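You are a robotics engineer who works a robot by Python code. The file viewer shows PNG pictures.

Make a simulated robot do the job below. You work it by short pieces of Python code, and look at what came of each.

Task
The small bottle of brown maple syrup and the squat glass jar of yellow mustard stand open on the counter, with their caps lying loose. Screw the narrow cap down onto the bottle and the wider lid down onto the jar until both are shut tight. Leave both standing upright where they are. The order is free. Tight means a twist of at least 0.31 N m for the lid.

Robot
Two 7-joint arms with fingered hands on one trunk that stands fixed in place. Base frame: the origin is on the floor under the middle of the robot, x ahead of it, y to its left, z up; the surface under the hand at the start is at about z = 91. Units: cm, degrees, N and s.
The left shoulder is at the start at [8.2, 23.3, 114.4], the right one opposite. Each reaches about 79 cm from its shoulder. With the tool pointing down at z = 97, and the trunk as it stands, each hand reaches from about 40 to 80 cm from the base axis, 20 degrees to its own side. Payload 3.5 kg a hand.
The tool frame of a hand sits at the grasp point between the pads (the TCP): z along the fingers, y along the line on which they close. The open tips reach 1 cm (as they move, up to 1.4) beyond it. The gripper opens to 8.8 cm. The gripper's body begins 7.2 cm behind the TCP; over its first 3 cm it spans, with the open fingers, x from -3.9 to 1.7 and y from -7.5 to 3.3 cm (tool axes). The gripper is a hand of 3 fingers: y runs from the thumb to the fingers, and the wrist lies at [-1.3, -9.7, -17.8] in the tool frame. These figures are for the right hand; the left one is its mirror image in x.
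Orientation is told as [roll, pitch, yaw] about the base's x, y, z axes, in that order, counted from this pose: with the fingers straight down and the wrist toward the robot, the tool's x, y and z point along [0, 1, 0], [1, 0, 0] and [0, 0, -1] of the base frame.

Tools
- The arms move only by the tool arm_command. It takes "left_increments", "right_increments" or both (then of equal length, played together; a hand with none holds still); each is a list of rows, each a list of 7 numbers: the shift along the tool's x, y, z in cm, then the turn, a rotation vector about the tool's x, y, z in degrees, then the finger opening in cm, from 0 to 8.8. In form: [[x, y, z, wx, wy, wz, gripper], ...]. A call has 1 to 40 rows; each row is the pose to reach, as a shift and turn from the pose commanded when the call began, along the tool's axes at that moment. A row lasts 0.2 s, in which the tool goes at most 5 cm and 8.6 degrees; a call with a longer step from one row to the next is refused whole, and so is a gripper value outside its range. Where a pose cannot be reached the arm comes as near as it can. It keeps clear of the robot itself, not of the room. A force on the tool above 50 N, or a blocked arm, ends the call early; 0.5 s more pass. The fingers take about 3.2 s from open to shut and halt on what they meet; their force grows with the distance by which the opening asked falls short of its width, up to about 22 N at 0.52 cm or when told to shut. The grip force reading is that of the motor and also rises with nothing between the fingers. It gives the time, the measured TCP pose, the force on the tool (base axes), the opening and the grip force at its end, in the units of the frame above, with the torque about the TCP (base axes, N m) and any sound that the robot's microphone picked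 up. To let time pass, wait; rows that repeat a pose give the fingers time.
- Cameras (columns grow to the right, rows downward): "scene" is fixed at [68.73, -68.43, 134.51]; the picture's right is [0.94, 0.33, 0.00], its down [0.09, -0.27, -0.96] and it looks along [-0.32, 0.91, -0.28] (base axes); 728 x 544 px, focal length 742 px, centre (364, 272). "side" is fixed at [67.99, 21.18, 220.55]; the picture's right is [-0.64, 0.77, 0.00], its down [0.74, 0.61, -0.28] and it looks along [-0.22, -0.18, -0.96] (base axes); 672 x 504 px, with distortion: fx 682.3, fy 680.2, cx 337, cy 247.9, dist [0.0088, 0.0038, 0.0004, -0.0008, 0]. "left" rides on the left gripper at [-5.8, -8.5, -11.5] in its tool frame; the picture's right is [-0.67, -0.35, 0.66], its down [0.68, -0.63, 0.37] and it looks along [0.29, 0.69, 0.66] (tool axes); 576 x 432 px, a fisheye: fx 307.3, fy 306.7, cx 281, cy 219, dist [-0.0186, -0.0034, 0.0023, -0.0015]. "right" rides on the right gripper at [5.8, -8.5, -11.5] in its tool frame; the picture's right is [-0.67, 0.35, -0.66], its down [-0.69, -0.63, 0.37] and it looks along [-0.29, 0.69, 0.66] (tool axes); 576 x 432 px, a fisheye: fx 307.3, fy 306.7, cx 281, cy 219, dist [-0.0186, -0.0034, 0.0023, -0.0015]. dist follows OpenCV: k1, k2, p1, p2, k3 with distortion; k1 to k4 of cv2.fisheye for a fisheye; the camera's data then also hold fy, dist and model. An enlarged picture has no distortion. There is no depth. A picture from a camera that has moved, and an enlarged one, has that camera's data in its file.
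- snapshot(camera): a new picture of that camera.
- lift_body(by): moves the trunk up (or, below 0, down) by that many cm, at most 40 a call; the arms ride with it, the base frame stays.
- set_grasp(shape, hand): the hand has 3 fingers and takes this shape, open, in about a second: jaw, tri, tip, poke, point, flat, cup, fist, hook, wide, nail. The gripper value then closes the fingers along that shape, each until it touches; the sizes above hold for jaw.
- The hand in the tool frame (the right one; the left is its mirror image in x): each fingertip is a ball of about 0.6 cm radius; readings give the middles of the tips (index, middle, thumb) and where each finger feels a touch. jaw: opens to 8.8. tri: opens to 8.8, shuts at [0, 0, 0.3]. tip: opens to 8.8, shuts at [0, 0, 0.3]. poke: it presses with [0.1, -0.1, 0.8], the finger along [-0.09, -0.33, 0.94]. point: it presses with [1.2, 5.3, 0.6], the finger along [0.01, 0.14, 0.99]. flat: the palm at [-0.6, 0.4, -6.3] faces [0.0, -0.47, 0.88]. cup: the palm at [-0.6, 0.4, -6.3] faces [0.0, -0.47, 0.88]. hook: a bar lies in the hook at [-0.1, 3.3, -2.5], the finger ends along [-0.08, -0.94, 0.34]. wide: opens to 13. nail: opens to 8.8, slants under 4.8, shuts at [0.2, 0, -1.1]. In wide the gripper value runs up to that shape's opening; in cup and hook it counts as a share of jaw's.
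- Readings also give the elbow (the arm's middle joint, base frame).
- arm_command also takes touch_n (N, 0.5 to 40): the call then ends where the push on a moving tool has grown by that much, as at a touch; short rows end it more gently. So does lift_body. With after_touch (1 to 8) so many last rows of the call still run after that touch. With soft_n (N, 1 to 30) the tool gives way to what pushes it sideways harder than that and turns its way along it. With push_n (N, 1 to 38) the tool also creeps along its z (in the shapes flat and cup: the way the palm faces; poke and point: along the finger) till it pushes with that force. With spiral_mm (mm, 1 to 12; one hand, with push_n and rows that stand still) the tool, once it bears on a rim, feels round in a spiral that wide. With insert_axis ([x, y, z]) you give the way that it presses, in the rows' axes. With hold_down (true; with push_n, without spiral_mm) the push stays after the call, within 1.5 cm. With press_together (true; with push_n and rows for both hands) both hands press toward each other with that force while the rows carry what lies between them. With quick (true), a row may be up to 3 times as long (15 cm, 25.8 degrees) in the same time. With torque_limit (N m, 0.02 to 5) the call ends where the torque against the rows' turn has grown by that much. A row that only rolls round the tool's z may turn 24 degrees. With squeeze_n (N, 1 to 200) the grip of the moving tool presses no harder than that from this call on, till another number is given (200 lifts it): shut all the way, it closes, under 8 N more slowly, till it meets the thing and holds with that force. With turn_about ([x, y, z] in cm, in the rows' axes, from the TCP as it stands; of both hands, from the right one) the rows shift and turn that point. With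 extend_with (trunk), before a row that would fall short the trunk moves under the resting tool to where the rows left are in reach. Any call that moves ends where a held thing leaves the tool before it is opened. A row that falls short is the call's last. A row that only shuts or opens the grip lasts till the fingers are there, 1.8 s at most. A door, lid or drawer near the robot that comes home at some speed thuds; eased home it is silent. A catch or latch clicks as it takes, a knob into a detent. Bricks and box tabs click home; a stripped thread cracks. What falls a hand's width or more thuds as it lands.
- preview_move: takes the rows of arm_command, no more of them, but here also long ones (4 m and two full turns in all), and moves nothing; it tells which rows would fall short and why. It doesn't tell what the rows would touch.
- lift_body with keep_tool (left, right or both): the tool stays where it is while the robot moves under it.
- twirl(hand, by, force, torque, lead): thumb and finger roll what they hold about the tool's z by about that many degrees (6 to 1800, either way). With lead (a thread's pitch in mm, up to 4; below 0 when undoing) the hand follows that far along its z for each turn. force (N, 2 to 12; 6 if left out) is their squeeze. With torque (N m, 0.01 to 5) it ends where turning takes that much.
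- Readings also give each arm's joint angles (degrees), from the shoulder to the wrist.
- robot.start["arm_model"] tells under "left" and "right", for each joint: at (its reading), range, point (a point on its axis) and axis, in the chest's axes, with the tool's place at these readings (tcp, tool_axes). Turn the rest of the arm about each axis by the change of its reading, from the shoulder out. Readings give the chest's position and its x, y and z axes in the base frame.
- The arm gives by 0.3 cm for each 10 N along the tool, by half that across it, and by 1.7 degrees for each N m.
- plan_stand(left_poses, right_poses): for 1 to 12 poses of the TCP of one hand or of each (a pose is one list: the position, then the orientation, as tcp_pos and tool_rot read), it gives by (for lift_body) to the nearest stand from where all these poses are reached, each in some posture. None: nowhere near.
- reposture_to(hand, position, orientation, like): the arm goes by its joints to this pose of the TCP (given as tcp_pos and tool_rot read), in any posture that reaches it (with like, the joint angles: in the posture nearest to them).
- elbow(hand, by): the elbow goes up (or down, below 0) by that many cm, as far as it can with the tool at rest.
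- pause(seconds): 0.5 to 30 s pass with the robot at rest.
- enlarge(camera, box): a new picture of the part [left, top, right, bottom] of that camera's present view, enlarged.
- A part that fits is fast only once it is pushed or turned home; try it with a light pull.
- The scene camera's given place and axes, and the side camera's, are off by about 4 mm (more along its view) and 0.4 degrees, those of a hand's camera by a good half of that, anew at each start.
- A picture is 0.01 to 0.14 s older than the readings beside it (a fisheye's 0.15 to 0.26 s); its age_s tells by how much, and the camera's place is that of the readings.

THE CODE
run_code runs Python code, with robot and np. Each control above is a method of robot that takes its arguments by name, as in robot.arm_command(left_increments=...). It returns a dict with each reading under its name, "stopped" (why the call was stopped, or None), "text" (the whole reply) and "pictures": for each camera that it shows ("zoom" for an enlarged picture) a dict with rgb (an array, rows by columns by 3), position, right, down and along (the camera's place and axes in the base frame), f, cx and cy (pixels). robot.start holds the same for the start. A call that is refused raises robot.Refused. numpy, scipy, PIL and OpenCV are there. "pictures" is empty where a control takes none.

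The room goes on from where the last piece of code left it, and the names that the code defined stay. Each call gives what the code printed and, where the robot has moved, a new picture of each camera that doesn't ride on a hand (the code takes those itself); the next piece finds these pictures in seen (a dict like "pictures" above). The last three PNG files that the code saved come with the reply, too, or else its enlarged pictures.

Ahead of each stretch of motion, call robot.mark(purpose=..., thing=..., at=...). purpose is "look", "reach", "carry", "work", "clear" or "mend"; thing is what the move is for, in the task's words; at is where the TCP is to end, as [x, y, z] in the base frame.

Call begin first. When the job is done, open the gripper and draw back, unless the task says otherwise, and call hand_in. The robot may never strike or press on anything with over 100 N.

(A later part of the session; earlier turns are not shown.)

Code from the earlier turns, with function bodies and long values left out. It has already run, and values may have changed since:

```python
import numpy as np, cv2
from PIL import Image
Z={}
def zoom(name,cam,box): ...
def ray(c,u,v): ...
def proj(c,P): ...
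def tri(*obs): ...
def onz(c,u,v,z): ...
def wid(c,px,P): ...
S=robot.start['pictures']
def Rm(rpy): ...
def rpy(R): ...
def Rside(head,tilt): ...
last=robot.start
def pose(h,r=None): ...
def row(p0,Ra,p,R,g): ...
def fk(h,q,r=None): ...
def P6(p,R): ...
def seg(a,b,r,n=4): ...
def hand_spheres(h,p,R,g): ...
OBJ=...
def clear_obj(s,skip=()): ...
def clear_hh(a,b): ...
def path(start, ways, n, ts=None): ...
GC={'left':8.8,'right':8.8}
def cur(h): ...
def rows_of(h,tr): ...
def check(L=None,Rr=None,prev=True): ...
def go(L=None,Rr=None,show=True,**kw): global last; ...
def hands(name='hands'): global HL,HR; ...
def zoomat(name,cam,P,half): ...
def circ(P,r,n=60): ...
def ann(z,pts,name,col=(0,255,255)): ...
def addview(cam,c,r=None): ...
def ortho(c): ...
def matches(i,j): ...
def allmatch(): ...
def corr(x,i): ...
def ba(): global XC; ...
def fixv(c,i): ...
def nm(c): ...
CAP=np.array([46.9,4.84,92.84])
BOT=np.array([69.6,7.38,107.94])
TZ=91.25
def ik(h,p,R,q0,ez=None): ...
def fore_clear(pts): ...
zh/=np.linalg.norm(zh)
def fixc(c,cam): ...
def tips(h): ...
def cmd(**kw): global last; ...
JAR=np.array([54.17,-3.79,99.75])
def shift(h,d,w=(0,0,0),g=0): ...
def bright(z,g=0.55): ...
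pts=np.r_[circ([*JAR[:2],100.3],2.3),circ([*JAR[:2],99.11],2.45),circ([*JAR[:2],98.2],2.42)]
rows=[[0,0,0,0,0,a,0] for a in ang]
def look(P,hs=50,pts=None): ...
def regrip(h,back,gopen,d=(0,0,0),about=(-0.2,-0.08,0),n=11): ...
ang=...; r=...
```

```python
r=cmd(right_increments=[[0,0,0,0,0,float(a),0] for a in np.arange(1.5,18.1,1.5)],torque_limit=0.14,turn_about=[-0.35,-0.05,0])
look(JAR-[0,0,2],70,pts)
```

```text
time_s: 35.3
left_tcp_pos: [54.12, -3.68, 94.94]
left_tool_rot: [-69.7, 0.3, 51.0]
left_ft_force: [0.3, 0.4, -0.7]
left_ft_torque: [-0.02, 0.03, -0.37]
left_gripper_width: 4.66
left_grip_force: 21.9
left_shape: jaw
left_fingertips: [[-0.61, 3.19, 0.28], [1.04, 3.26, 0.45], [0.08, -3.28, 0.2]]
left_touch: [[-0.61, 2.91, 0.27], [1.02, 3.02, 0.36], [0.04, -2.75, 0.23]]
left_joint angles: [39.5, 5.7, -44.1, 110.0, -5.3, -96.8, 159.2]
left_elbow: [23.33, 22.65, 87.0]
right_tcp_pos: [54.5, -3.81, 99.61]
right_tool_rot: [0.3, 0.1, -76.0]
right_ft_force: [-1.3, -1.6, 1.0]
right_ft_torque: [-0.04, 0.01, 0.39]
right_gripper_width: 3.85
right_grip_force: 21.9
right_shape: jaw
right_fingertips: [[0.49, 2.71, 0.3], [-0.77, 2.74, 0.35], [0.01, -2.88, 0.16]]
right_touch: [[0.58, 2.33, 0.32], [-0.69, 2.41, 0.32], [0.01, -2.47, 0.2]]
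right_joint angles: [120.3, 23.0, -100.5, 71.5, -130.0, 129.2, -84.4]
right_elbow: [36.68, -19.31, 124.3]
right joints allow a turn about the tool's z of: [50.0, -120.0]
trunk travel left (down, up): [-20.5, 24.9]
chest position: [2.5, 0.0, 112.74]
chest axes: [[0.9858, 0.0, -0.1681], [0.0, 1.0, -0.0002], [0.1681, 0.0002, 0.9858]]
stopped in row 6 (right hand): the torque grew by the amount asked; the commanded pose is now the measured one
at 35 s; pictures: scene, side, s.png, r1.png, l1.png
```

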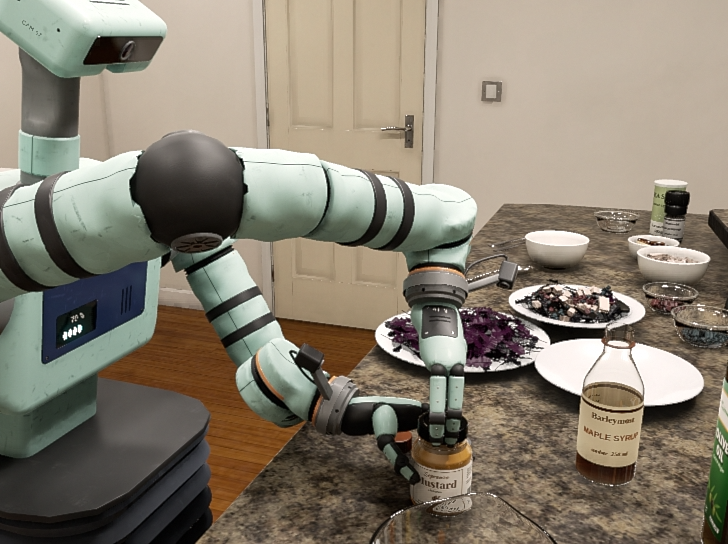

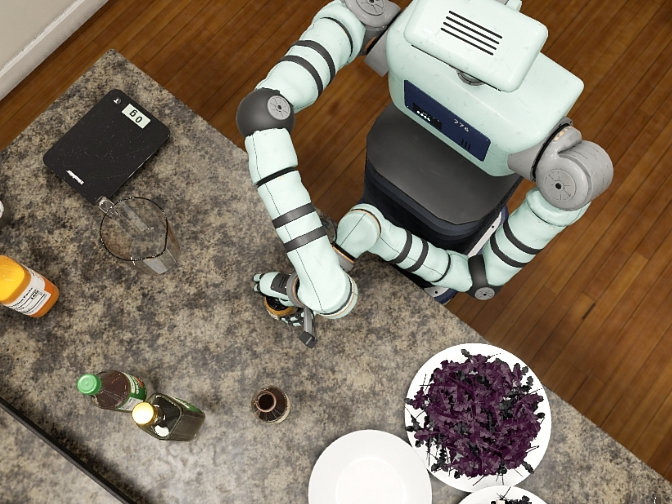

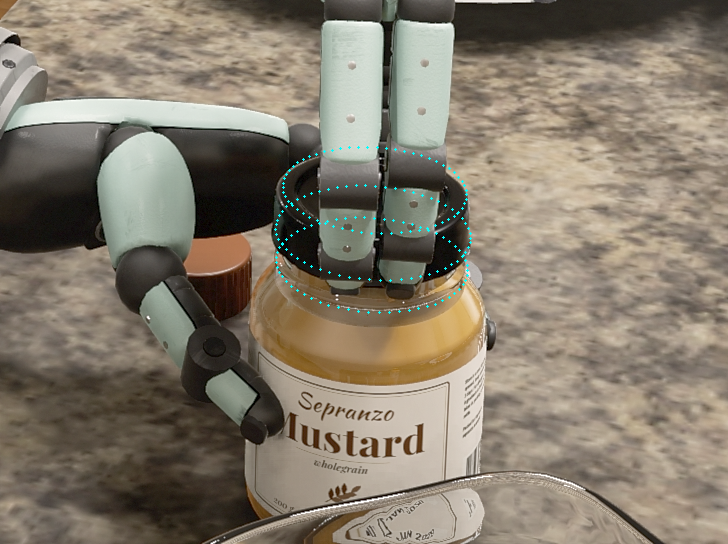

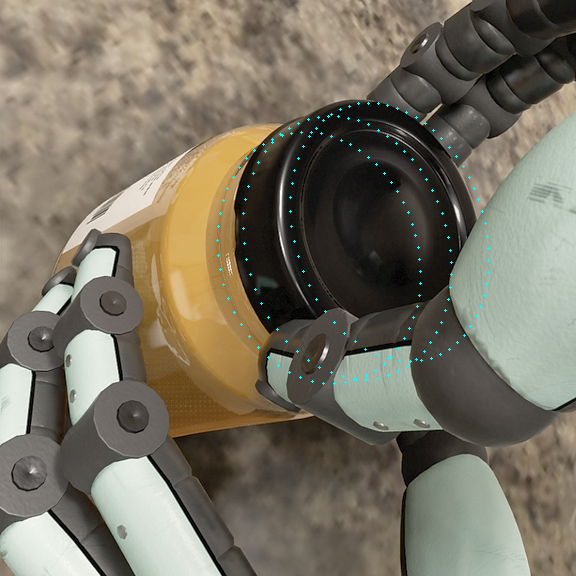

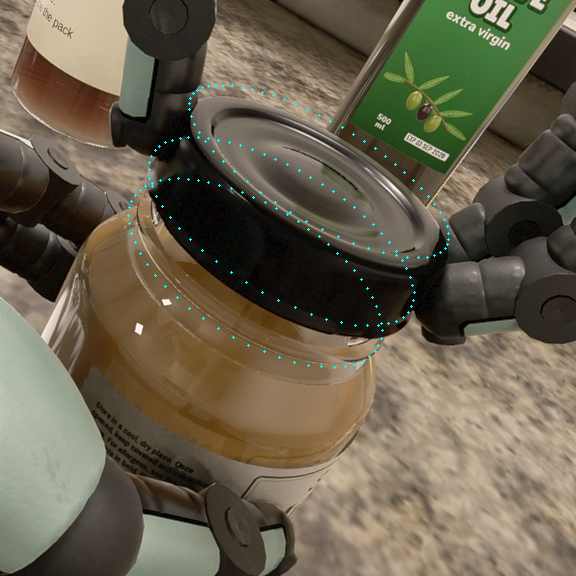

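```python
def RsideR(head,tilt):
    h,t=np.radians([head,tilt]); z=np.array([np.cos(h)*np.cos(t),np.sin(h)*np.cos(t),-np.sin(t)]); y=np.array([np.sin(h),-np.cos(h),0]); return np.stack([np.cross(y,z),y,z],1)
ann(fixc(Z['sc_neck'],'scene'),np.r_[circ(BOT,1.45),circ([*BOT[:2],106.3],1.75),circ([*BOT[:2],103],2.35),circ([*BOT[:2],101],3.1),circ([*BOT[:2],99.5],3.15)],'s')
OBJ['jar']=(*JAR[:2],3.05,97.6);OBJ['jarlid']=(*JAR[:2],2.5,100.15)
OBJ['bot']=(*BOT[:2],3.15,101.5);OBJ['sh']=(*BOT[:2],2.6,103.3);OBJ['neck']=(*BOT[:2],1.8,107.94);OBJ['cap']=(*CAP[:2],1.7,92.85)
RB=RsideR(62,42); zb=RB[:,2].copy(); zb[2]=0; zb/=np.linalg.norm(zb)
GB=np.array([*BOT[:2],98.4])-0.1*zb
RC=Rm([0,0,-15]); offL=np.array([0.2,-0.05,0]); GCp=np.array([*CAP[:2],92.45])-RC@offL
pr,Rr0=pose('right');pl,Rl0=pose('left')
preB=GB-5.5*zb+[0,0,4]
N=22
Rr=path((pr,Rr0,6.6),[(pr+[0.3,0,4],Rr0,7.5),(np.array([59.5,-2.5,106.5]),Rm([22,0,-52]),8.8),(preB,RB,8.8)],N,ts=[0.2,0.6,1])
L=path((pl,Rl0,8.0),[(pl-3.2*zh+[0,0.2,1.5],Rl0,8.6),(np.array([48.5,1.5,99.5]),Rm([-45,0,35]),8.0),(GCp+[0,0,4.5],RC,5.6)],N,ts=[0.17,0.45,1])
GC['left']=8;GC['right']=6.6
check(L,Rr)
GC['left']=0;GC['right']=0
ql=np.array(last['left_joint angles']);qr=np.array(last['right_joint angles'])
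def arm_spheres(pts): return np.array(seg(pts[3],pts[4],4.2,3)+seg(pts[4],pts[5],3.6,8)+[[*pts[5],5.8]])
def armcheck(L,Rr,step=2):
    ql=np.array(last['left_joint angles']);qr=np.array(last['right_joint angles'])
    for i,(a,b) in enumerate(zip(L,Rr)):
        ql,pa=ik('left',a[0],a[1],ql);qr,pb=ik('right',b[0],b[1],qr)
        sa=np.r_[arm_spheres(pa),hand_spheres('left',a[0],a[1],a[2] or 3)];sb=np.r_[arm_spheres(pb),hand_spheres('right',b[0],b[1],b[2] or 6)]
        if i%step==step-1: print(i,ql.round(0),qr.round(0),'hh',round(clear_hh(sa,sb),1),{k:round(float(v),1) for k,v in clear_obj(sa).items() if v<3},{k:round(float(v),1) for k,v in clear_obj(sb).items() if v<3},round(fore_clear(pa),1))
armcheck(L+[(GCp+[0,0,2],RC,5.6),(GCp,RC,5.4)],Rr+[((preB+GB)/2,RB,8.8),(GB,RB,8.8)])
```

```text
hand-hand 1.4 {'Ljar': 0.9, 'Lcap': 2.7, 'Ltable': 2.1, 'Ljarlid': 1.4, 'Rjar': 1.5, 'Rbot': 3.3, 'Rneck': 4.5, 'Rjarlid': 0.7, 'Rsh': 3.7}
left max step 1.24 7.2
right max step 1.27 5.1
every row is in reach
left fingertips at the last pose, as now bent (base frame): [[49.6, 3.0, 96.5], [50.1, 4.5, 96.4], [43.6, 5.3, 96.6]]
right fingertips at the last pose, as now bent (base frame): [[69.6, 1.4, 102.7], [69.2, 0.7, 101.7], [64.5, 3.8, 102.3]]
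1 [ 38.   6. -44. 112.  -5. -98. 158.] [ 121.   23. -101.   70. -130.  130.  -86.] hh 2.0 {'jar': 1.0, 'cap': 2.7, 'table': -8.9, 'jarlid': 1.5} {'jar': 2.2, 'jarlid': 0.7} 1.1
3 [  37.    7.  -43.  116.   -4. -100.  157.] [ 123.   23. -101.   69. -129.  131.  -88.] hh 3.6 {'jar': 1.5, 'table': -9.3, 'jarlid': 2.1} {'jarlid': 1.7} 2.0
5 [  36.    7.  -41.  121.    3. -104.  151.] [ 124.   24. -101.   69. -129.  131.  -89.] hh 4.4 {'jar': 2.3, 'table': -9.4, 'jarlid': 2.9} {'jarlid': 3.0} 3.0
7 [  37.    5.  -34.  127.   18. -116.  140.] [ 124.   29.  -97.   77. -132.  125.  -85.] hh 4.5 {'table': -9.0} {} 3.4
9 [  39.   -1.  -26.  129.   33. -131.  130.] [ 123.   32.  -94.   82. -136.  118.  -82.] hh 4.9 {'table': -8.4} {} 3.2
11 [  42.   -1.  -21.  129.   45. -138.  120.] [ 120.   36.  -91.   87. -140.  110.  -79.] hh 5.4 {'table': -7.7} {} 2.7
13 [  44.   -1.  -17.  128.   56. -147.  112.] [ 116.   39.  -88.   90. -145.  100.  -76.] hh 5.9 {'table': -6.9} {} 2.4
15 [  46.   -3.  -14.  126.   65. -156.  105.] [ 110.   41.  -84.   92. -149.   90.  -72.] hh 6.9 {'table': -6.3} {} 2.1
17 [  47.   -5.  -12.  124.   72. -165.  100.] [ 104.   41.  -81.   90. -152.   79.  -69.] hh 7.2 {'table': -5.9} {} 2.1
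19 [  47.   -8.  -11.  122.   76. -171.   95.] [  99.   40.  -79.   88. -155.   70.  -67.] hh 7.0 {'table': -5.8} {} 2.2
21 [  47.   -9.  -10.  121.   78. -175.   92.] [  96.   39.  -77.   86. -157.   64.  -66.] hh 6.4 {'table': -5.7} {} 2.3
23 [  43.    4.  -21.  121.   65. -147.   82.] [  95.   26.  -78.   69. -158.   58.  -66.] hh 4.9 {'cap': 0.9, 'table': -7.2} {'bot': 0.7, 'neck': 2.0, 'sh': 1.2} 0.7
at 35 s; pictures: scene, side, s.png
```

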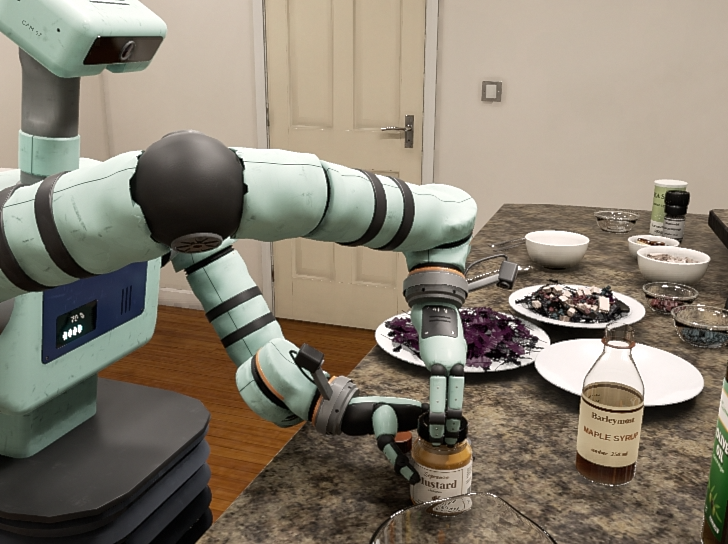

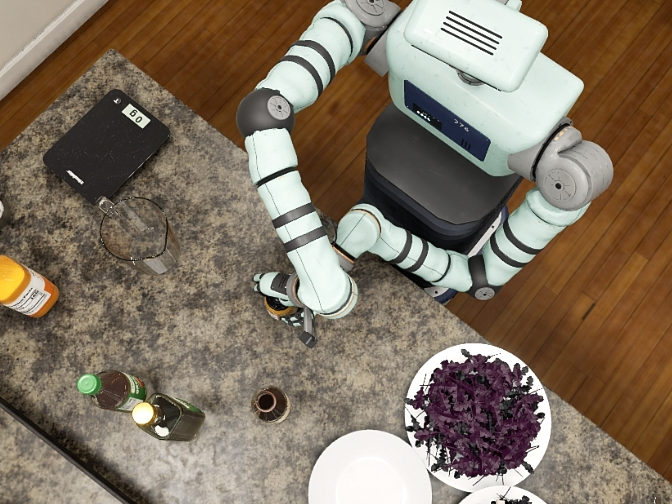

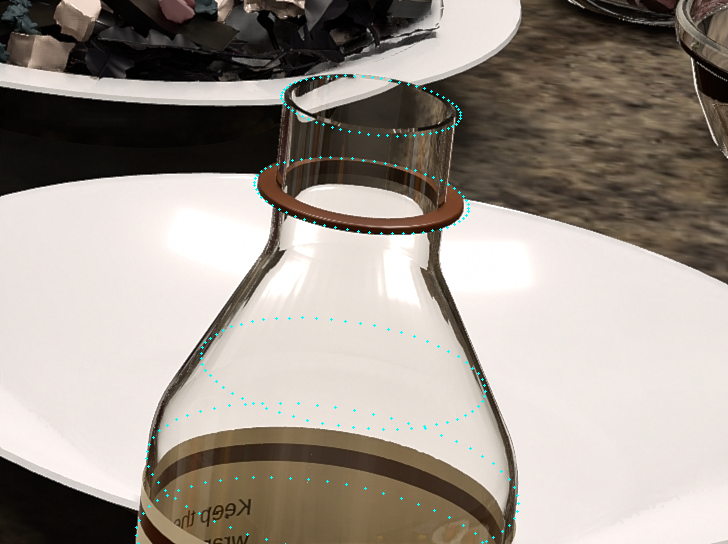

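```python
robot.mark(purpose="clear",thing="mustard jar and its lid",at=[54.8,-3.8,103.6])
r=cmd(right_increments=[[0,0,0,0,0,0,5.2],[0,0,0,0,0,0,6.6]],left_increments=[[0,0,0,0,0,0,0],[0,0,0,0,0,0,8.2]])
assert r['left_gripper_width']>7.6 and r['right_gripper_width']>6
pr,Rr0=pose('right');pl,Rl0=pose('left')
Rr=path((pr,Rr0,6.6),[(pr+[0.3,0,4],Rr0,7.5),(np.array([59.5,-2.5,106.5]),Rm([22,0,-52]),8.8),(preB,RB,8.8)],N,ts=[0.2,0.6,1])
L=path((pl,Rl0,8.2),[(pl-3.2*zh+[0,0.2,1.5],Rl0,8.2),(np.array([48.5,1.5,99.5]),Rm([-45,0,35]),8.0),(GCp+[0,0,4.5],RC,5.6)],N,ts=[0.17,0.45,1])
robot.mark(purpose="reach",thing="narrow cap (left hand) and syrup bottle (right hand)",at=[float(v) for v in GCp])
r=go(L,Rr)
hands()
ann(fixc(zoomat('l1','left',CAP,70),'left'),np.r_[circ(CAP,1.65),circ([*CAP[:2],TZ],1.68)],'l1')
ann(fixc(zoomat('r1','right',BOT-[0,0,5],140),'right'),np.r_[circ(BOT,1.42),circ([*BOT[:2],106.3],1.7),circ([*BOT[:2],TZ],3.05)],'r1')
for h in('left','right'):
    pts_=fk(h,last[h+'_joint angles'])[2]; print(h,pts_[3:6].round(1),fore_clear(pts_),{k:round(float(v),1) for k,v in clear_obj(arm_spheres(pts_)).items() if v<8})
```

```text
time_s: 38.3
left_tcp_pos: [54.0, -3.94, 94.8]
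left_tool_rot: [-69.8, 0.3, 51.7]
left_ft_force: [-0.1, -0.2, 0.8]
left_mean force: [0.15, 0.25, -0.15]
left_ft_torque: [0.01, -0.01, -0.03]
left_gripper_width: 7.92
left_grip_force: 0.1
left_shape: jaw
left_fingertips: [[-0.48, 4.63, 0.32], [0.88, 4.69, 0.34], [-0.03, -4.77, 0.29]]
left_joint angles: [39.4, 5.0, -44.3, 109.4, -6.1, -97.3, 159.7]
left_elbow: [23.59, 22.31, 86.49]
right_tcp_pos: [54.41, -3.95, 99.66]
right_tool_rot: [0.4, 0.0, -76.6]
right_ft_force: [0.1, -0.1, 0.2]
right_mean force: [-0.14, -0.18, -0.08]
right_ft_torque: [0.0, -0.04, -0.04]
right_gripper_width: 6.58
right_grip_force: 0.0
right_shape: jaw
right_fingertips: [[0.48, 3.92, 0.34], [-0.9, 3.89, 0.29], [-0.07, -4.02, 0.28]]
right_joint angles: [120.3, 23.1, -100.6, 71.3, -129.8, 129.5, -84.2]
right_elbow: [36.68, -19.31, 124.3]
left joints allow a turn about the tool's z of: [290.0, -20.0]
right joints allow a turn about the tool's z of: [50.0, -120.0]
trunk travel left (down, up): [-20.5, 24.9]
chest position: [2.47, -0.01, 112.75]
chest axes: [[0.9858, 0.0, -0.1678], [0.0, 1.0, -0.0001], [0.1678, 0.0001, 0.9858]]
time_s: 41.6
left_tcp_pos: [47.67, 2.82, 99.26]
left_tool_rot: [-32.1, -4.3, 20.3]
left_ft_force: [0.0, 0.0, 0.3]
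left_ft_torque: [-0.02, 0.0, 0.01]
left_gripper_width: 6.96
left_grip_force: 12.5
left_shape: jaw
left_fingertips: [[-0.52, 3.5, 0.34], [0.81, 3.93, 0.28], [0.0, -3.52, 0.42]]
left_joint angles: [48.1, 12.4, -26.3, 129.8, 61.8, -142.7, 132.3]
left_elbow: [28.05, 25.76, 90.32]
right_tcp_pos: [59.76, -2.3, 106.45]
right_tool_rot: [22.9, 0.6, -51.1]
right_ft_force: [0.8, 0.4, -0.1]
right_ft_torque: [-0.02, 0.0, -0.02]
right_gripper_width: 8.37
right_grip_force: 0.0
right_shape: jaw
right_fingertips: [[0.49, 5.01, 0.17], [-0.92, 4.92, 0.41], [0.02, -5.04, 0.0]]
right_joint angles: [119.3, 37.3, -90.6, 88.3, -141.0, 104.8, -77.2]
right_elbow: [36.13, -26.03, 126.28]
left joints allow a turn about the tool's z of: [200.0, -10.0]
right joints allow a turn about the tool's z of: [100.0, -100.0]
the left forearm leant on something, up to 21 N
trunk travel left (down, up): [-20.5, 25.0]
chest position: [2.29, 0.06, 112.63]
chest axes: [[0.9859, -0.0002, -0.1671], [0.0001, 1.0, -0.001], [0.1671, 0.001, 0.9859]]
stops so far: 1
stopped in row 15 (left hand): the arm was blocked (forearm on something outside); the commanded pose is now the measured one
left [[ 28.1  25.6  90.4]
 [ 31.6  19.6  97. ]
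 [ 33.6   8.8 113.1]] 1.421323229289432 {'cab': 4.9, 'table': -5.0}
right [[ 35.9 -26.2 126.1]
 [ 41.2 -18.2 125.8]
 [ 47.2   0.  122.7]] 27.111264751723137 {}
at 42 s; pictures: scene, side, hands.png, l1.png, r1.png
```

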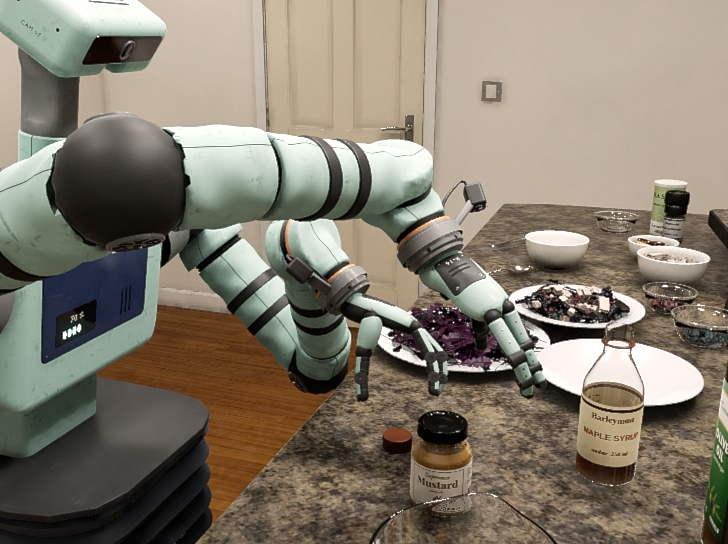

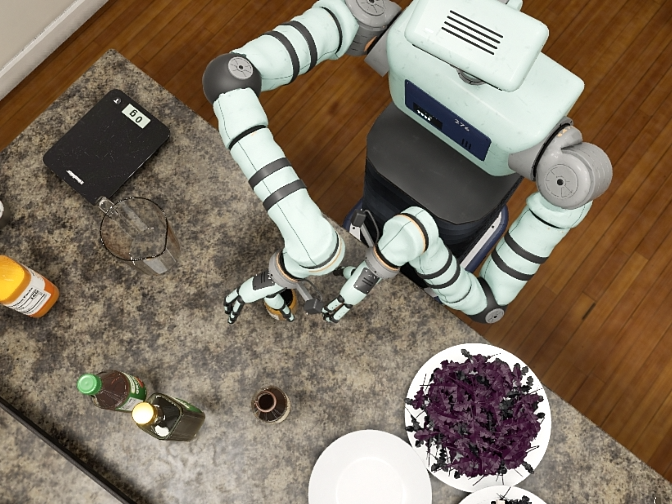

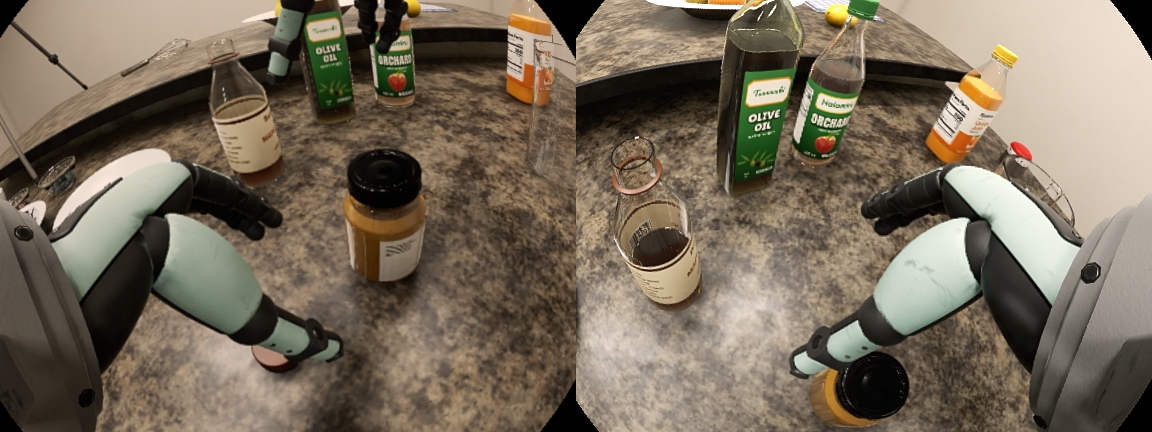

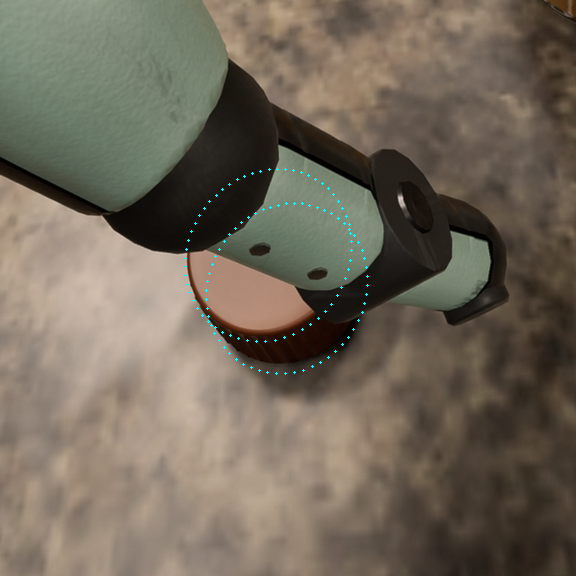

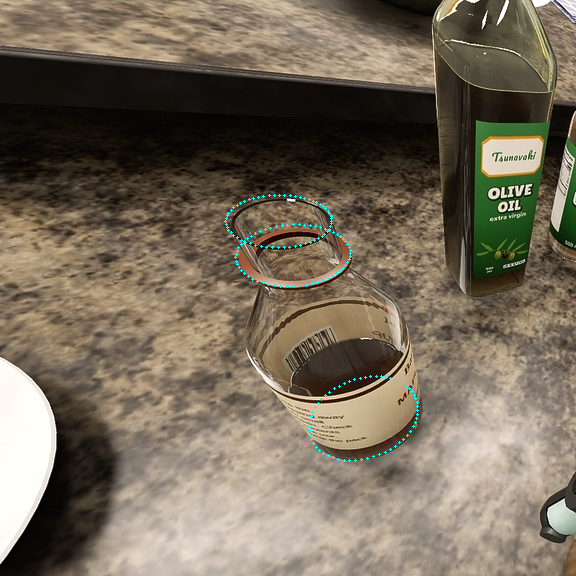

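```python
ql=np.array(last['left_joint angles']);pa=fk('left',ql)[2]
ann(fixc(zoom('e','side',[380,220,580,400]),'side'),np.r_[[[35,y,TZ] for y in range(-10,40)],pa[3]+np.linspace(0,1,8)[:,None]*(pa[4]-pa[3]),pa[4]+np.linspace(0,1,20)[:,None]*(pa[5]-pa[4])],'e')
ann(fixc(zoom('s','scene',[220,230,460,410]),'scene'),np.r_[[[35,y,TZ] for y in range(-10,60)],pa[3]+np.linspace(0,1,8)[:,None]*(pa[4]-pa[3]),pa[4]+np.linspace(0,1,20)[:,None]*(pa[5]-pa[4])],'s')
a=S['side']['rgb'].astype(int);b=seen['side']['rgb'].astype(int)
Image.fromarray(np.clip(np.abs(a-b)*3,0,255).astype(np.uint8)).save('diff.png')
pl,Rl0=pose('left')
for ez in(86,88,90,93,96,100,104,108):
    q,p_=ik('left',pl,Rl0,ql,ez);print(ez,q.round(0),p_[3].round(1),p_[4].round(1),round(fore_clear(p_),1))
```

```text
86 [  39.  -10.  -15.  129.   38. -137.  101.] [22.1 15.6 87.3] [27.5 12.6 94.7] 4.0
88 [  43.   -0.  -19.  129.   50. -141.  116.] [24.8 20.1 88. ] [29.4 15.8 95.2] 2.6
90 [  47.   11.  -25.  129.   60. -141.  130.] [27.7 25.2 90. ] [31.4 19.4 96.7] 1.5
93 [  52.   21.  -31.  129.   66. -138.  139.] [30.  29.3 93. ] [33.1 22.3 98.8] 0.9
96 [  57.   28.  -37.  130.   69. -133.  145.] [31.5 32.1 96. ] [ 34.2  24.3 100.9] 1.6
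100 [  63.   36.  -44.  130.   71. -126.  150.] [ 33.   34.6 100. ] [ 35.2  26.1 103.7] 4.7
104 [  70.   42.  -51.  130.   71. -119.  155.] [ 33.9  36.3 104. ] [ 35.9  27.2 106.6] 8.5
108 [  77.   47.  -59.  131.   71. -112.  158.] [ 34.5  37.3 108. ] [ 36.3  27.9 109.4] 12.5
at 42 s; pictures: e.png, s.png, diff.png
```

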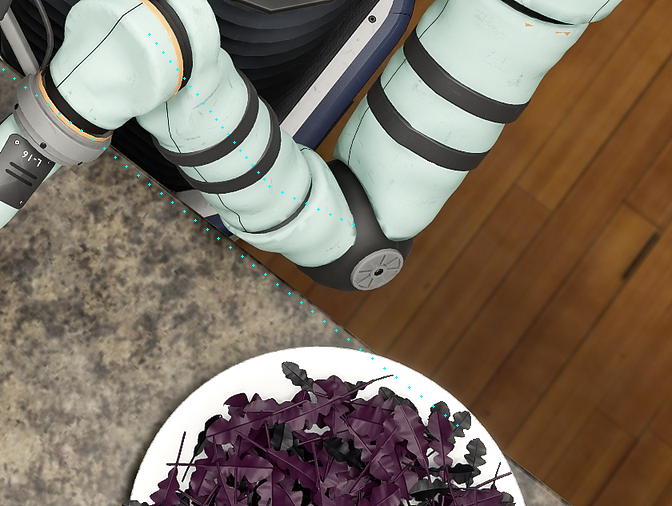

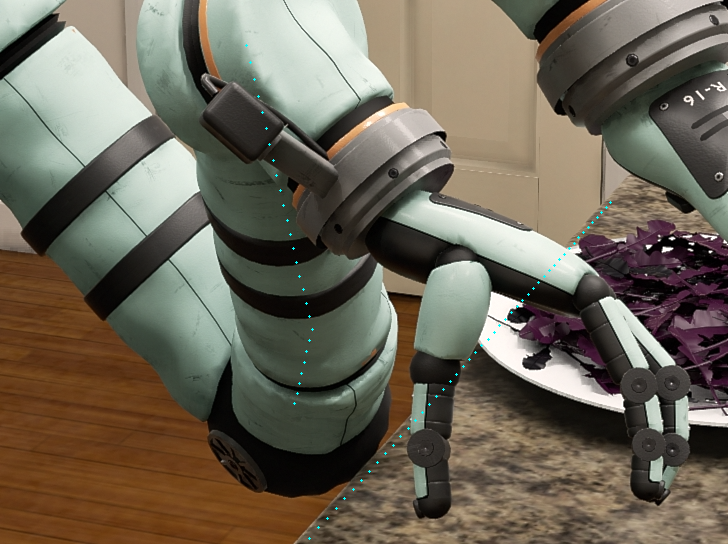

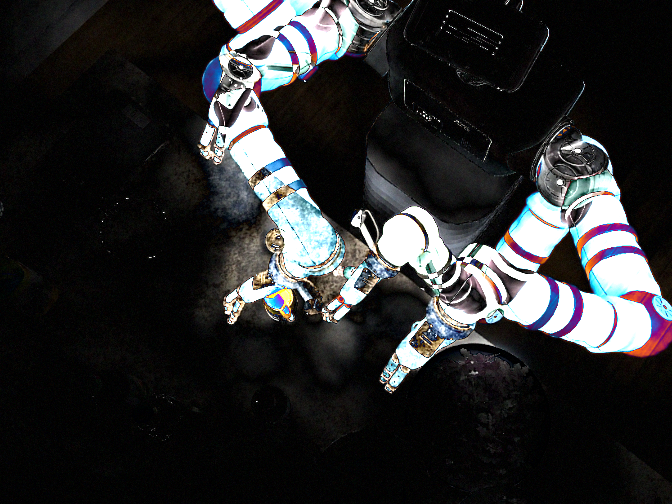

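```python
import copy
for u,v in((405,415),(425,365),(470,344),(520,360),(550,420)): print(onz(fixc(S['side'],'side'),u,v,93.5).round(1),end=' ')
def fore_clear(pts):
    s=np.array(seg(pts[3],pts[4],5.5,8)+seg(pts[4],pts[5],4.3,12))
    a=(np.hypot(np.maximum(34.6-s[:,0],0),np.maximum(s[:,2]-TZ,0))-s[:,3]).min()
    rr=np.hypot(s[:,0]-47.4,s[:,1]-37.3)
    b=min((np.hypot(np.maximum(rr-R_,0),np.maximum(s[:,2]-top,0))-s[:,3]).min() for R_,top in((14,94),(11.5,97.5)))
    return round(float(a),1),round(float(b),1)
print(fore_clear(pa))
keep=last
for up in(6,8,10):
    last=dict(keep);last['chest position']=list(np.array(keep['chest position'])+[0,0,up])
    for nm_,(p,R) in dict(now=(pl,Rl0),hover=(GCp+[0,0,4.5],RC),pick=(GCp,RC)).items():
        out=[]
        for ez in(None,94,97,100,103,106,110):
            q,p_=ik('left',p,R,ql,ez);out.append((round(float(p_[3,2])),fore_clear(p_),int(q[5])))
        print(up,nm_,out)
last=keep
```

```text
[55.6 26.7 93.5] [46.2 24.  93.5] [37.8 28.1 93.5] [34.3 37.  93.5] [39.7 47.4 93.5] (-0.1, 3.1)
6 now [(95, (3.7, 3.2), -121), (94, (3.7, 4.6), -122), (97, (3.8, 2.0), -120), (100, (4.8, 1.9), -117), (103, (6.9, 2.2), -114), (106, (9.5, 3.9), -111), (110, (13.3, 7.3), -106)]
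6 hover [(98, (3.3, 1.7), -132), (94, (3.0, 6.1), -141), (97, (3.1, 2.1), -134), (100, (4.3, 1.6), -128), (103, (6.6, 1.7), -121), (106, (9.4, 3.6), -115), (110, (13.3, 7.2), -107)]
6 pick [(97, (3.4, 1.8), -119), (94, (2.4, 4.1), -124), (97, (3.2, 1.8), -119), (100, (4.7, 1.6), -114), (103, (6.8, 1.9), -109), (106, (9.4, 3.7), -104), (110, (12.7, 6.7), -97)]
8 now [(97, (5.2, 4.0), -116), (94, (5.1, 7.3), -116), (97, (5.1, 4.0), -116), (100, (5.8, 3.2), -114), (103, (7.4, 3.2), -112), (106, (9.7, 4.4), -109), (110, (13.4, 7.4), -105)]
8 hover [(100, (5.0, 2.9), -126), (94, (4.9, 10.4), -135), (97, (4.4, 4.2), -131), (100, (5.2, 2.9), -125), (103, (7.0, 2.7), -120), (106, (9.5, 4.1), -114), (110, (13.3, 7.3), -106)]
8 pick [(99, (4.9, 2.9), -113), (94, (3.5, 6.7), -120), (97, (4.0, 3.6), -117), (100, (5.3, 2.9), -112), (103, (7.2, 2.7), -107), (106, (9.6, 4.0), -103), (110, (12.6, 6.7), -96)]
10 now [(99, (6.6, 5.1), -110), (94, (7.1, 11.0), -109), (97, (6.3, 6.3), -111), (100, (6.9, 4.7), -110), (103, (8.1, 4.4), -108), (106, (10.1, 5.1), -106), (110, (13.4, 7.6), -103)]
10 hover [(101, (6.7, 4.2), -120), (95, (6.6, 12.8), -127), (97, (5.6, 6.8), -127), (100, (6.2, 4.4), -123), (103, (7.6, 3.9), -117), (106, (9.8, 4.7), -112), (110, (13.4, 7.5), -105)]
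10 pick [(101, (6.3, 3.9), -108), (94, (6.0, 11.8), -115), (97, (4.7, 5.6), -113), (100, (5.8, 4.3), -110), (103, (7.5, 3.7), -105), (106, (9.6, 4.5), -101), (110, (12.5, 6.8), -95)]
at 42 s; pictures: none, as the robot has not moved
```

```python
robot.mark(purpose="mend",thing="left forearm off the counter's edge, on the way to the narrow cap",at=[float(v) for v in pl])
last=robot.lift_body(by=8,keep_tool="both");print(last['text'])
for h in('left','right'):
    p,R,pts_=fk(h,last[h+'_joint angles']); print(h,p.round(1),pts_[[1,3,4,5]].round(1),fore_clear(pts_))
GC['left']=7.0;GC['right']=8.4
N=12
Rr=path(cur('right'),[(preB,RB,8.8)],N)
L=path(cur('left'),[(GCp+[0,0,4.5],RC,5.6)],N)
check(L,Rr)
print(robot.preview_move(right_increments=rows_of('right',[(preB,RB,8.8),(GB,RB,8.8)]+[(GB,RB,8.8)]*14),left_increments=rows_of('left',[(GCp+[0,0,4.5],RC,5.6),(GCp,RC,5.6),(np.array([50,14,112]),RC,5.6),(np.array([62,14,116]),Rm([0,0,10]),5.6),(BOT+[0,0,3],Rm([0,0,30]),5.6)]+[(BOT,Rm([0,0,y]),5.6) for y in range(40,-61,-10)]))['text'])
```

```text
time_s: 43.5
left_tcp_pos: [47.77, 2.68, 99.16]
left_tool_rot: [-31.9, -4.2, 20.3]
left_ft_force: [0.0, 0.6, 0.7]
left_ft_torque: [-0.01, 0.0, 0.02]
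left_gripper_width: 7.22
left_grip_force: 0.1
left_shape: jaw
left_fingertips: [[-0.52, 4.1, 0.36], [0.87, 4.2, 0.3], [-0.04, -4.28, 0.3]]
left_joint angles: [38.7, 22.5, -38.2, 122.0, 43.2, -111.2, 123.5]
left_elbow: [23.52, 31.4, 98.55]
right_tcp_pos: [59.9, -2.36, 106.22]
right_tool_rot: [22.8, 0.6, -51.1]
right_ft_force: [-1.1, -0.3, -0.7]
right_ft_torque: [-0.02, -0.01, 0.0]
right_gripper_width: 8.37
right_grip_force: 0.0
right_shape: jaw
right_fingertips: [[0.49, 5.01, 0.17], [-0.92, 4.92, 0.41], [0.02, -5.04, 0.0]]
right_joint angles: [105.8, 31.0, -93.3, 83.1, -145.3, 97.0, -71.3]
right_elbow: [34.81, -24.9, 129.57]
the left forearm leant on something, up to 4 N
trunk travel left (down, up): [-28.5, 17.0]
chest position: [-0.27, -0.02, 120.66]
chest axes: [[0.9965, 0.0, -0.083], [0.0, 1.0, -0.0003], [0.083, 0.0003, 0.9965]]
stops so far: 1
left [47.3  2.7 99.4] [[  4.6  23.9 120.7]
 [ 23.5  31.4  98.3]
 [ 28.4  23.9 102. ]
 [ 33.5   8.8 113. ]] (6.8, 5.8)
right [ 59.5  -2.4 106.6] [[  5.5 -23.3 122.7]
 [ 34.9 -25.1 129.3]
 [ 40.7 -17.6 127.7]
 [ 47.2  -0.  122.6]] (27.0, 31.7)
hand-hand 5.9 {'Ljar': 3.9, 'Lcap': 3.4, 'Ltable': 4.6, 'Ljarlid': 4.1, 'Rbot': 3.3, 'Rneck': 4.5, 'Rsh': 3.7}
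left max step 0.34 5.1
right max step 1.03 3.7
every row is in reach
left fingertips at the last pose, as now bent (base frame): [[50.6, 3.1, 96.7], [51.1, 4.4, 96.8], [42.6, 5.8, 96.8]]
right fingertips at the last pose, as now bent (base frame): [[71.6, 0.5, 102.9], [71.1, -0.1, 101.8], [62.5, 4.9, 102.6]]
left hand would fall short: row 6, 16 (row 6: the arm is stretched; short by 1.5 cm and 5.0 degrees; the last pose is in reach with the trunk moved by -10.0 cm; with extend_with the robot looks for a place from which the rows are in reach)
left fingertips at the last pose, as now bent (base frame): [[71.1, 3.5, 107.6], [72.4, 4.1, 107.7], [67.4, 11.1, 107.7]]
right fingertips at the last pose, as now bent (base frame): [[74.2, 5.4, 98.9], [73.7, 4.8, 97.8], [65.1, 9.7, 98.6]]
at 44 s; pictures: scene, side
```

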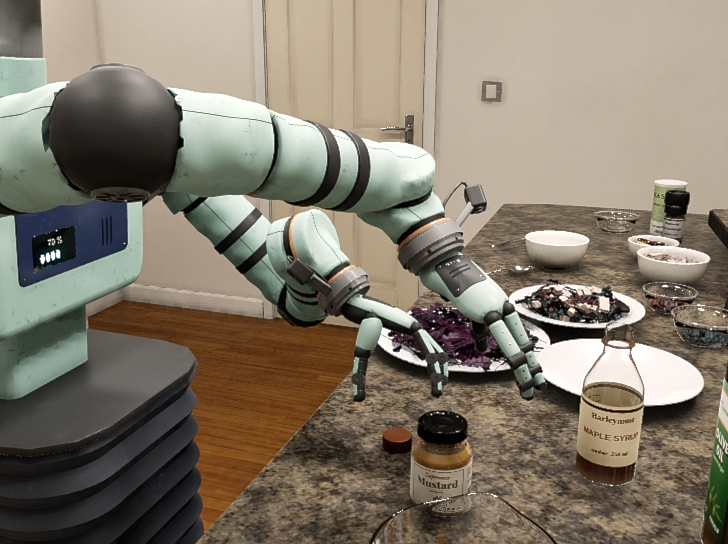

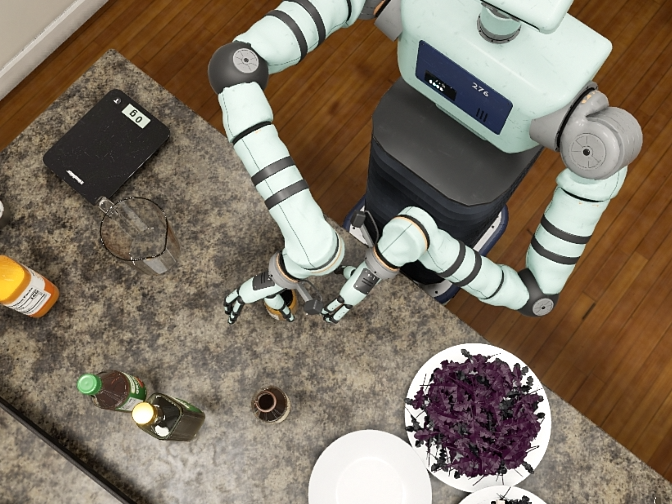

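```python
CAP=np.array([46.95,4.86,92.84]);GCp=np.array([*CAP[:2],92.45])-RC@offL
GB=np.array([*BOT[:2],98.4])-0.2*zb
N=20
Rr=path(cur('right'),[(preB,RB,8.8),(GB,RB,8.8)],N,ts=[0.55,1])
L=path(cur('left'),[(GCp+[0,0,4.5],RC,5.8),(GCp+[0,0,0.4],RC,5.8)],N,ts=[0.6,1])
check(L,Rr);armcheck(L,Rr,4)
robot.mark(purpose="reach",thing="narrow cap (left hand) and syrup bottle (right hand)",at=[float(v) for v in GCp])
r=go(L,Rr)
hands()
ann(fixc(zoomat('l1','left',CAP,80),'left'),np.r_[circ(CAP,1.65),circ([*CAP[:2],TZ],1.68)],'l1')
ann(fixc(zoomat('s','scene',BOT-[0,0,7],100),'scene'),np.r_[circ(BOT,1.42),circ([*BOT[:2],106.3],1.7),circ([*BOT[:2],TZ],3.05)],'s')
print(GCp,GB,tips('left'),tips('right'))
```

```text
hand-hand 5.9 {'Ljar': 3.5, 'Lcap': 1.0, 'Ltable': 0.5, 'Ljarlid': 4.1, 'Rbot': 0.8, 'Rneck': 2.0, 'Rjarlid': 4.1, 'Rsh': 1.2}
left max step 0.59 5.1
right max step 1.05 4.1
every row is in reach
left fingertips at the last pose, as now bent (base frame): [[50.7, 3.1, 92.6], [51.1, 4.5, 92.7], [42.7, 5.8, 92.7]]
right fingertips at the last pose, as now bent (base frame): [[74.1, 5.3, 98.9], [73.7, 4.7, 97.8], [65.1, 9.6, 98.6]]
Traceback (most recent call last):
  File "code30", line 7, in <module>
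    check(L,Rr);armcheck(L,Rr,4)
                ~~~~~~~~^^^^^^^^
  File "code25", line 25, in armcheck
    if i%step==step-1: print(i,ql.round(0),qr.round(0),'hh',round(clear_hh(sa,sb),1),{k:round(float(v),1) for k,v in clear_obj(sa).items() if v<3},{k:round(float(v),1) for k,v in clear_obj(sb).items() if v<3},round(fore_clear(pa),1))
                                                                                                                                                                                                                 ~~~~~^^^^^^^^^^^^^^^^^^
TypeError: type tuple doesn't define __round__ method
at 44 s; pictures: scene, side
```

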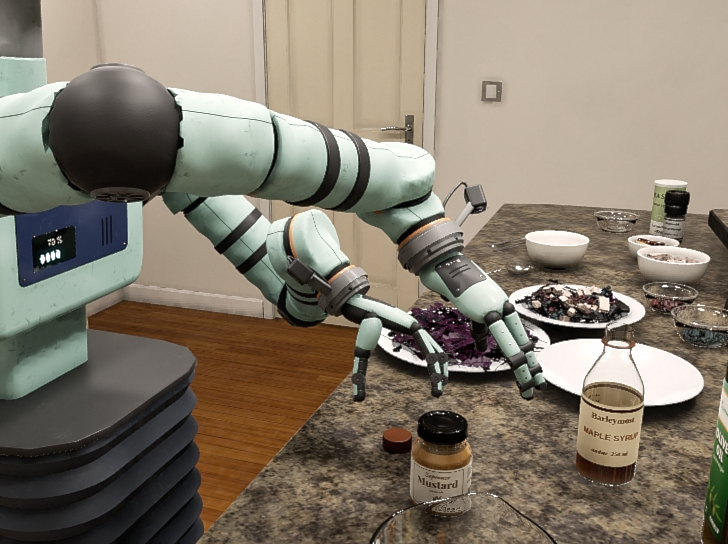

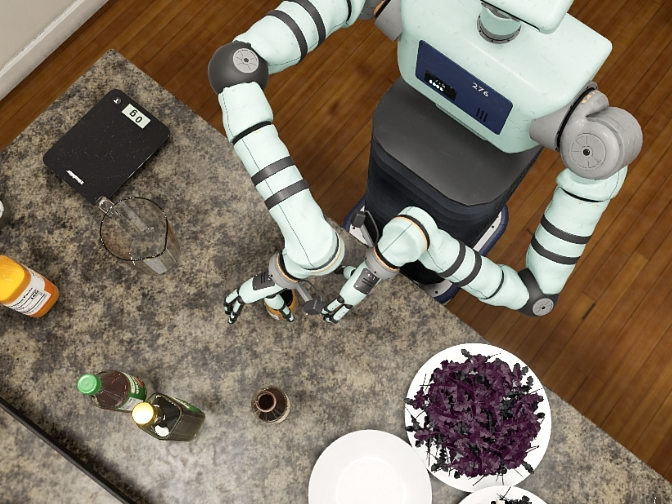

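```python
def armcheck(L,Rr,step=2):
    ql=np.array(last['left_joint angles']);qr=np.array(last['right_joint angles'])
    n=len(L or Rr);L=L or [cur('left')]*n;Rr=Rr or [cur('right')]*n
    for i,(a,b) in enumerate(zip(L,Rr)):
        ql,pa=ik('left',a[0],a[1],ql);qr,pb=ik('right',b[0],b[1],qr)
        sa=np.r_[arm_spheres(pa),hand_spheres('left',a[0],a[1],a[2] or 3)];sb=np.r_[arm_spheres(pb),hand_spheres('right',b[0],b[1],b[2] or 6)]
        if i%step==step-1: print(i,ql.round(0),qr.round(0),'hh',round(clear_hh(sa,sb),1),{k:round(float(v),1) for k,v in clear_obj(sa,['table']).items() if v<4},{k:round(float(v),1) for k,v in clear_obj(sb,['table']).items() if v<4},fore_clear(pa),pa[3].round(0),pb[3].round(0))
armcheck(L,Rr,2)
```

```text
1 [  40.   24.  -38.  121.   46. -111.  120.] [ 103.   31.  -92.   81. -147.   92.  -71.] hh 6.2 {} {} (6.9, 5.4) [24. 32. 99.] [ 35. -25. 128.]
3 [  42.   26.  -38.  120.   50. -111.  115.] [ 101.   31.  -90.   81. -149.   86.  -69.] hh 6.8 {} {} (7.2, 5.3) [ 25.  33. 100.] [ 35. -26. 127.]
5 [  44.   27.  -39.  119.   55. -112.  109.] [  97.   32.  -88.   80. -152.   78.  -67.] hh 7.3 {} {} (7.6, 5.2) [ 26.  33. 101.] [ 35. -27. 125.]
7 [  47.   29.  -41.  118.   60. -112.  102.] [  92.   32.  -85.   78. -156.   68.  -64.] hh 7.9 {} {} (8.1, 4.9) [ 27.  34. 102.] [ 35. -28. 123.]
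9 [  49.   30.  -42.  116.   64. -113.   95.] [  87.   31.  -82.   75. -159.   57.  -62.] hh 6.9 {'cap': 3.8} {'bot': 3.9} (8.6, 4.9) [ 28.  34. 103.] [ 35. -28. 120.]
11 [  51.   30.  -44.  114.   66. -113.   89.] [  85.   28.  -81.   70. -160.   51.  -61.] hh 5.7 {'jar': 3.9, 'cap': 3.2} {'bot': 2.6, 'neck': 4.0, 'sh': 3.2} (8.9, 4.9) [ 28.  33. 104.] [ 35. -27. 118.]
13 [  50.   30.  -45.  113.   64. -111.   88.] [  85.   24.  -81.   64. -159.   49.  -61.] hh 5.2 {'jar': 3.6, 'cap': 2.3} {'bot': 1.6, 'neck': 3.0, 'sh': 2.2} (8.6, 4.8) [ 28.  33. 104.] [ 35. -25. 118.]
15 [  49.   30.  -46.  112.   62. -109.   87.] [  84.   21.  -81.   58. -159.   47.  -62.] hh 4.8 {'jar': 3.5, 'cap': 1.5} {'bot': 1.1, 'neck': 2.4, 'sh': 1.6} (8.2, 4.6) [ 27.  34. 103.] [ 35. -23. 117.]
17 [  48.   30.  -47.  112.   60. -107.   86.] [  84.   18.  -81.   54. -158.   45.  -62.] hh 4.7 {'jar': 3.5, 'cap': 1.0, 'cab': 3.9} {'bot': 1.0, 'neck': 2.4, 'jarlid': 3.9, 'sh': 1.6} (7.8, 4.5) [ 27.  34. 103.] [ 35. -22. 116.]
19 [  47.   30.  -47.  111.   59. -106.   85.] [  84.   16.  -81.   51. -158.   44.  -62.] hh 4.6 {'jar': 3.5, 'cap': 1.0, 'cab': 3.8} {'bot': 0.8, 'neck': 2.0, 'jarlid': 3.4, 'sh': 1.2} (7.5, 4.4) [ 27.  34. 103.] [ 35. -21. 116.]
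at 44 s; pictures: none, as the robot has not moved
```

```python
robot.mark(purpose="reach",thing="narrow cap (left hand) and syrup bottle (right hand)",at=[float(v) for v in GCp])
r=go(L,Rr)
hands()
ann(fixc(zoomat('l1','left',CAP,80),'left'),np.r_[circ(CAP,1.65),circ([*CAP[:2],TZ],1.68)],'l1')
ann(fixc(zoomat('s','scene',BOT-[0,0,7],100),'scene'),np.r_[circ(BOT,1.42),circ([*BOT[:2],106.3],1.7),circ([*BOT[:2],TZ],3.05)],'s')
print(GCp,GB,tips('left'),tips('right'))
```

```text
time_s: 48.0
left_tcp_pos: [46.72, 4.66, 92.79]
left_tool_rot: [-0.1, 0.1, -15.2]
left_ft_force: [-0.3, 1.0, 0.2]
left_ft_torque: [0.0, -0.02, -0.02]
left_gripper_width: 5.87
left_grip_force: 0.1
left_shape: jaw
left_fingertips: [[-0.5, 3.5, 0.28], [0.89, 3.53, 0.27], [-0.01, -3.61, 0.31]]
left_joint angles: [46.9, 29.6, -47.0, 112.5, 58.8, -106.9, 85.5]
left_elbow: [26.61, 33.81, 102.71]
right_tcp_pos: [69.6, 7.34, 98.58]
right_tool_rot: [48.1, -0.2, -28.0]
right_ft_force: [1.1, -0.3, 0.1]
right_ft_torque: [0.01, -0.03, -0.01]
right_gripper_width: 8.39
right_grip_force: 0.0
right_shape: jaw
right_fingertips: [[0.51, 4.88, 0.23], [-0.92, 4.92, 0.41], [-0.02, -5.1, 0.12]]
right_joint angles: [85.7, 16.8, -84.6, 53.4, -157.9, 43.8, -58.3]
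right_elbow: [35.29, -21.08, 116.99]
left joints allow a turn about the tool's z of: [110.0, -60.0]
right joints allow a turn about the tool's z of: [40.0, -10.0]
trunk travel left (down, up): [-28.5, 17.0]
chest position: [-0.18, 0.14, 120.8]
chest axes: [[0.9967, 0.0, -0.0816], [0.0, 1.0, -0.0004], [0.0816, 0.0004, 0.9967]]
stops so far: 1
[46.94653248  4.65387388 92.45      ] [69.50610569  7.20341048 98.4       ] [[49.97  3.26 92.5 ]
 [50.36  4.59 92.51]
 [43.23  5.6  92.49]] [[74.15  5.5  98.82]
 [73.8   4.76 97.64]
 [65.13  9.8  98.47]]
at 48 s; pictures: scene, side, hands.png, l1.png, s.png
```

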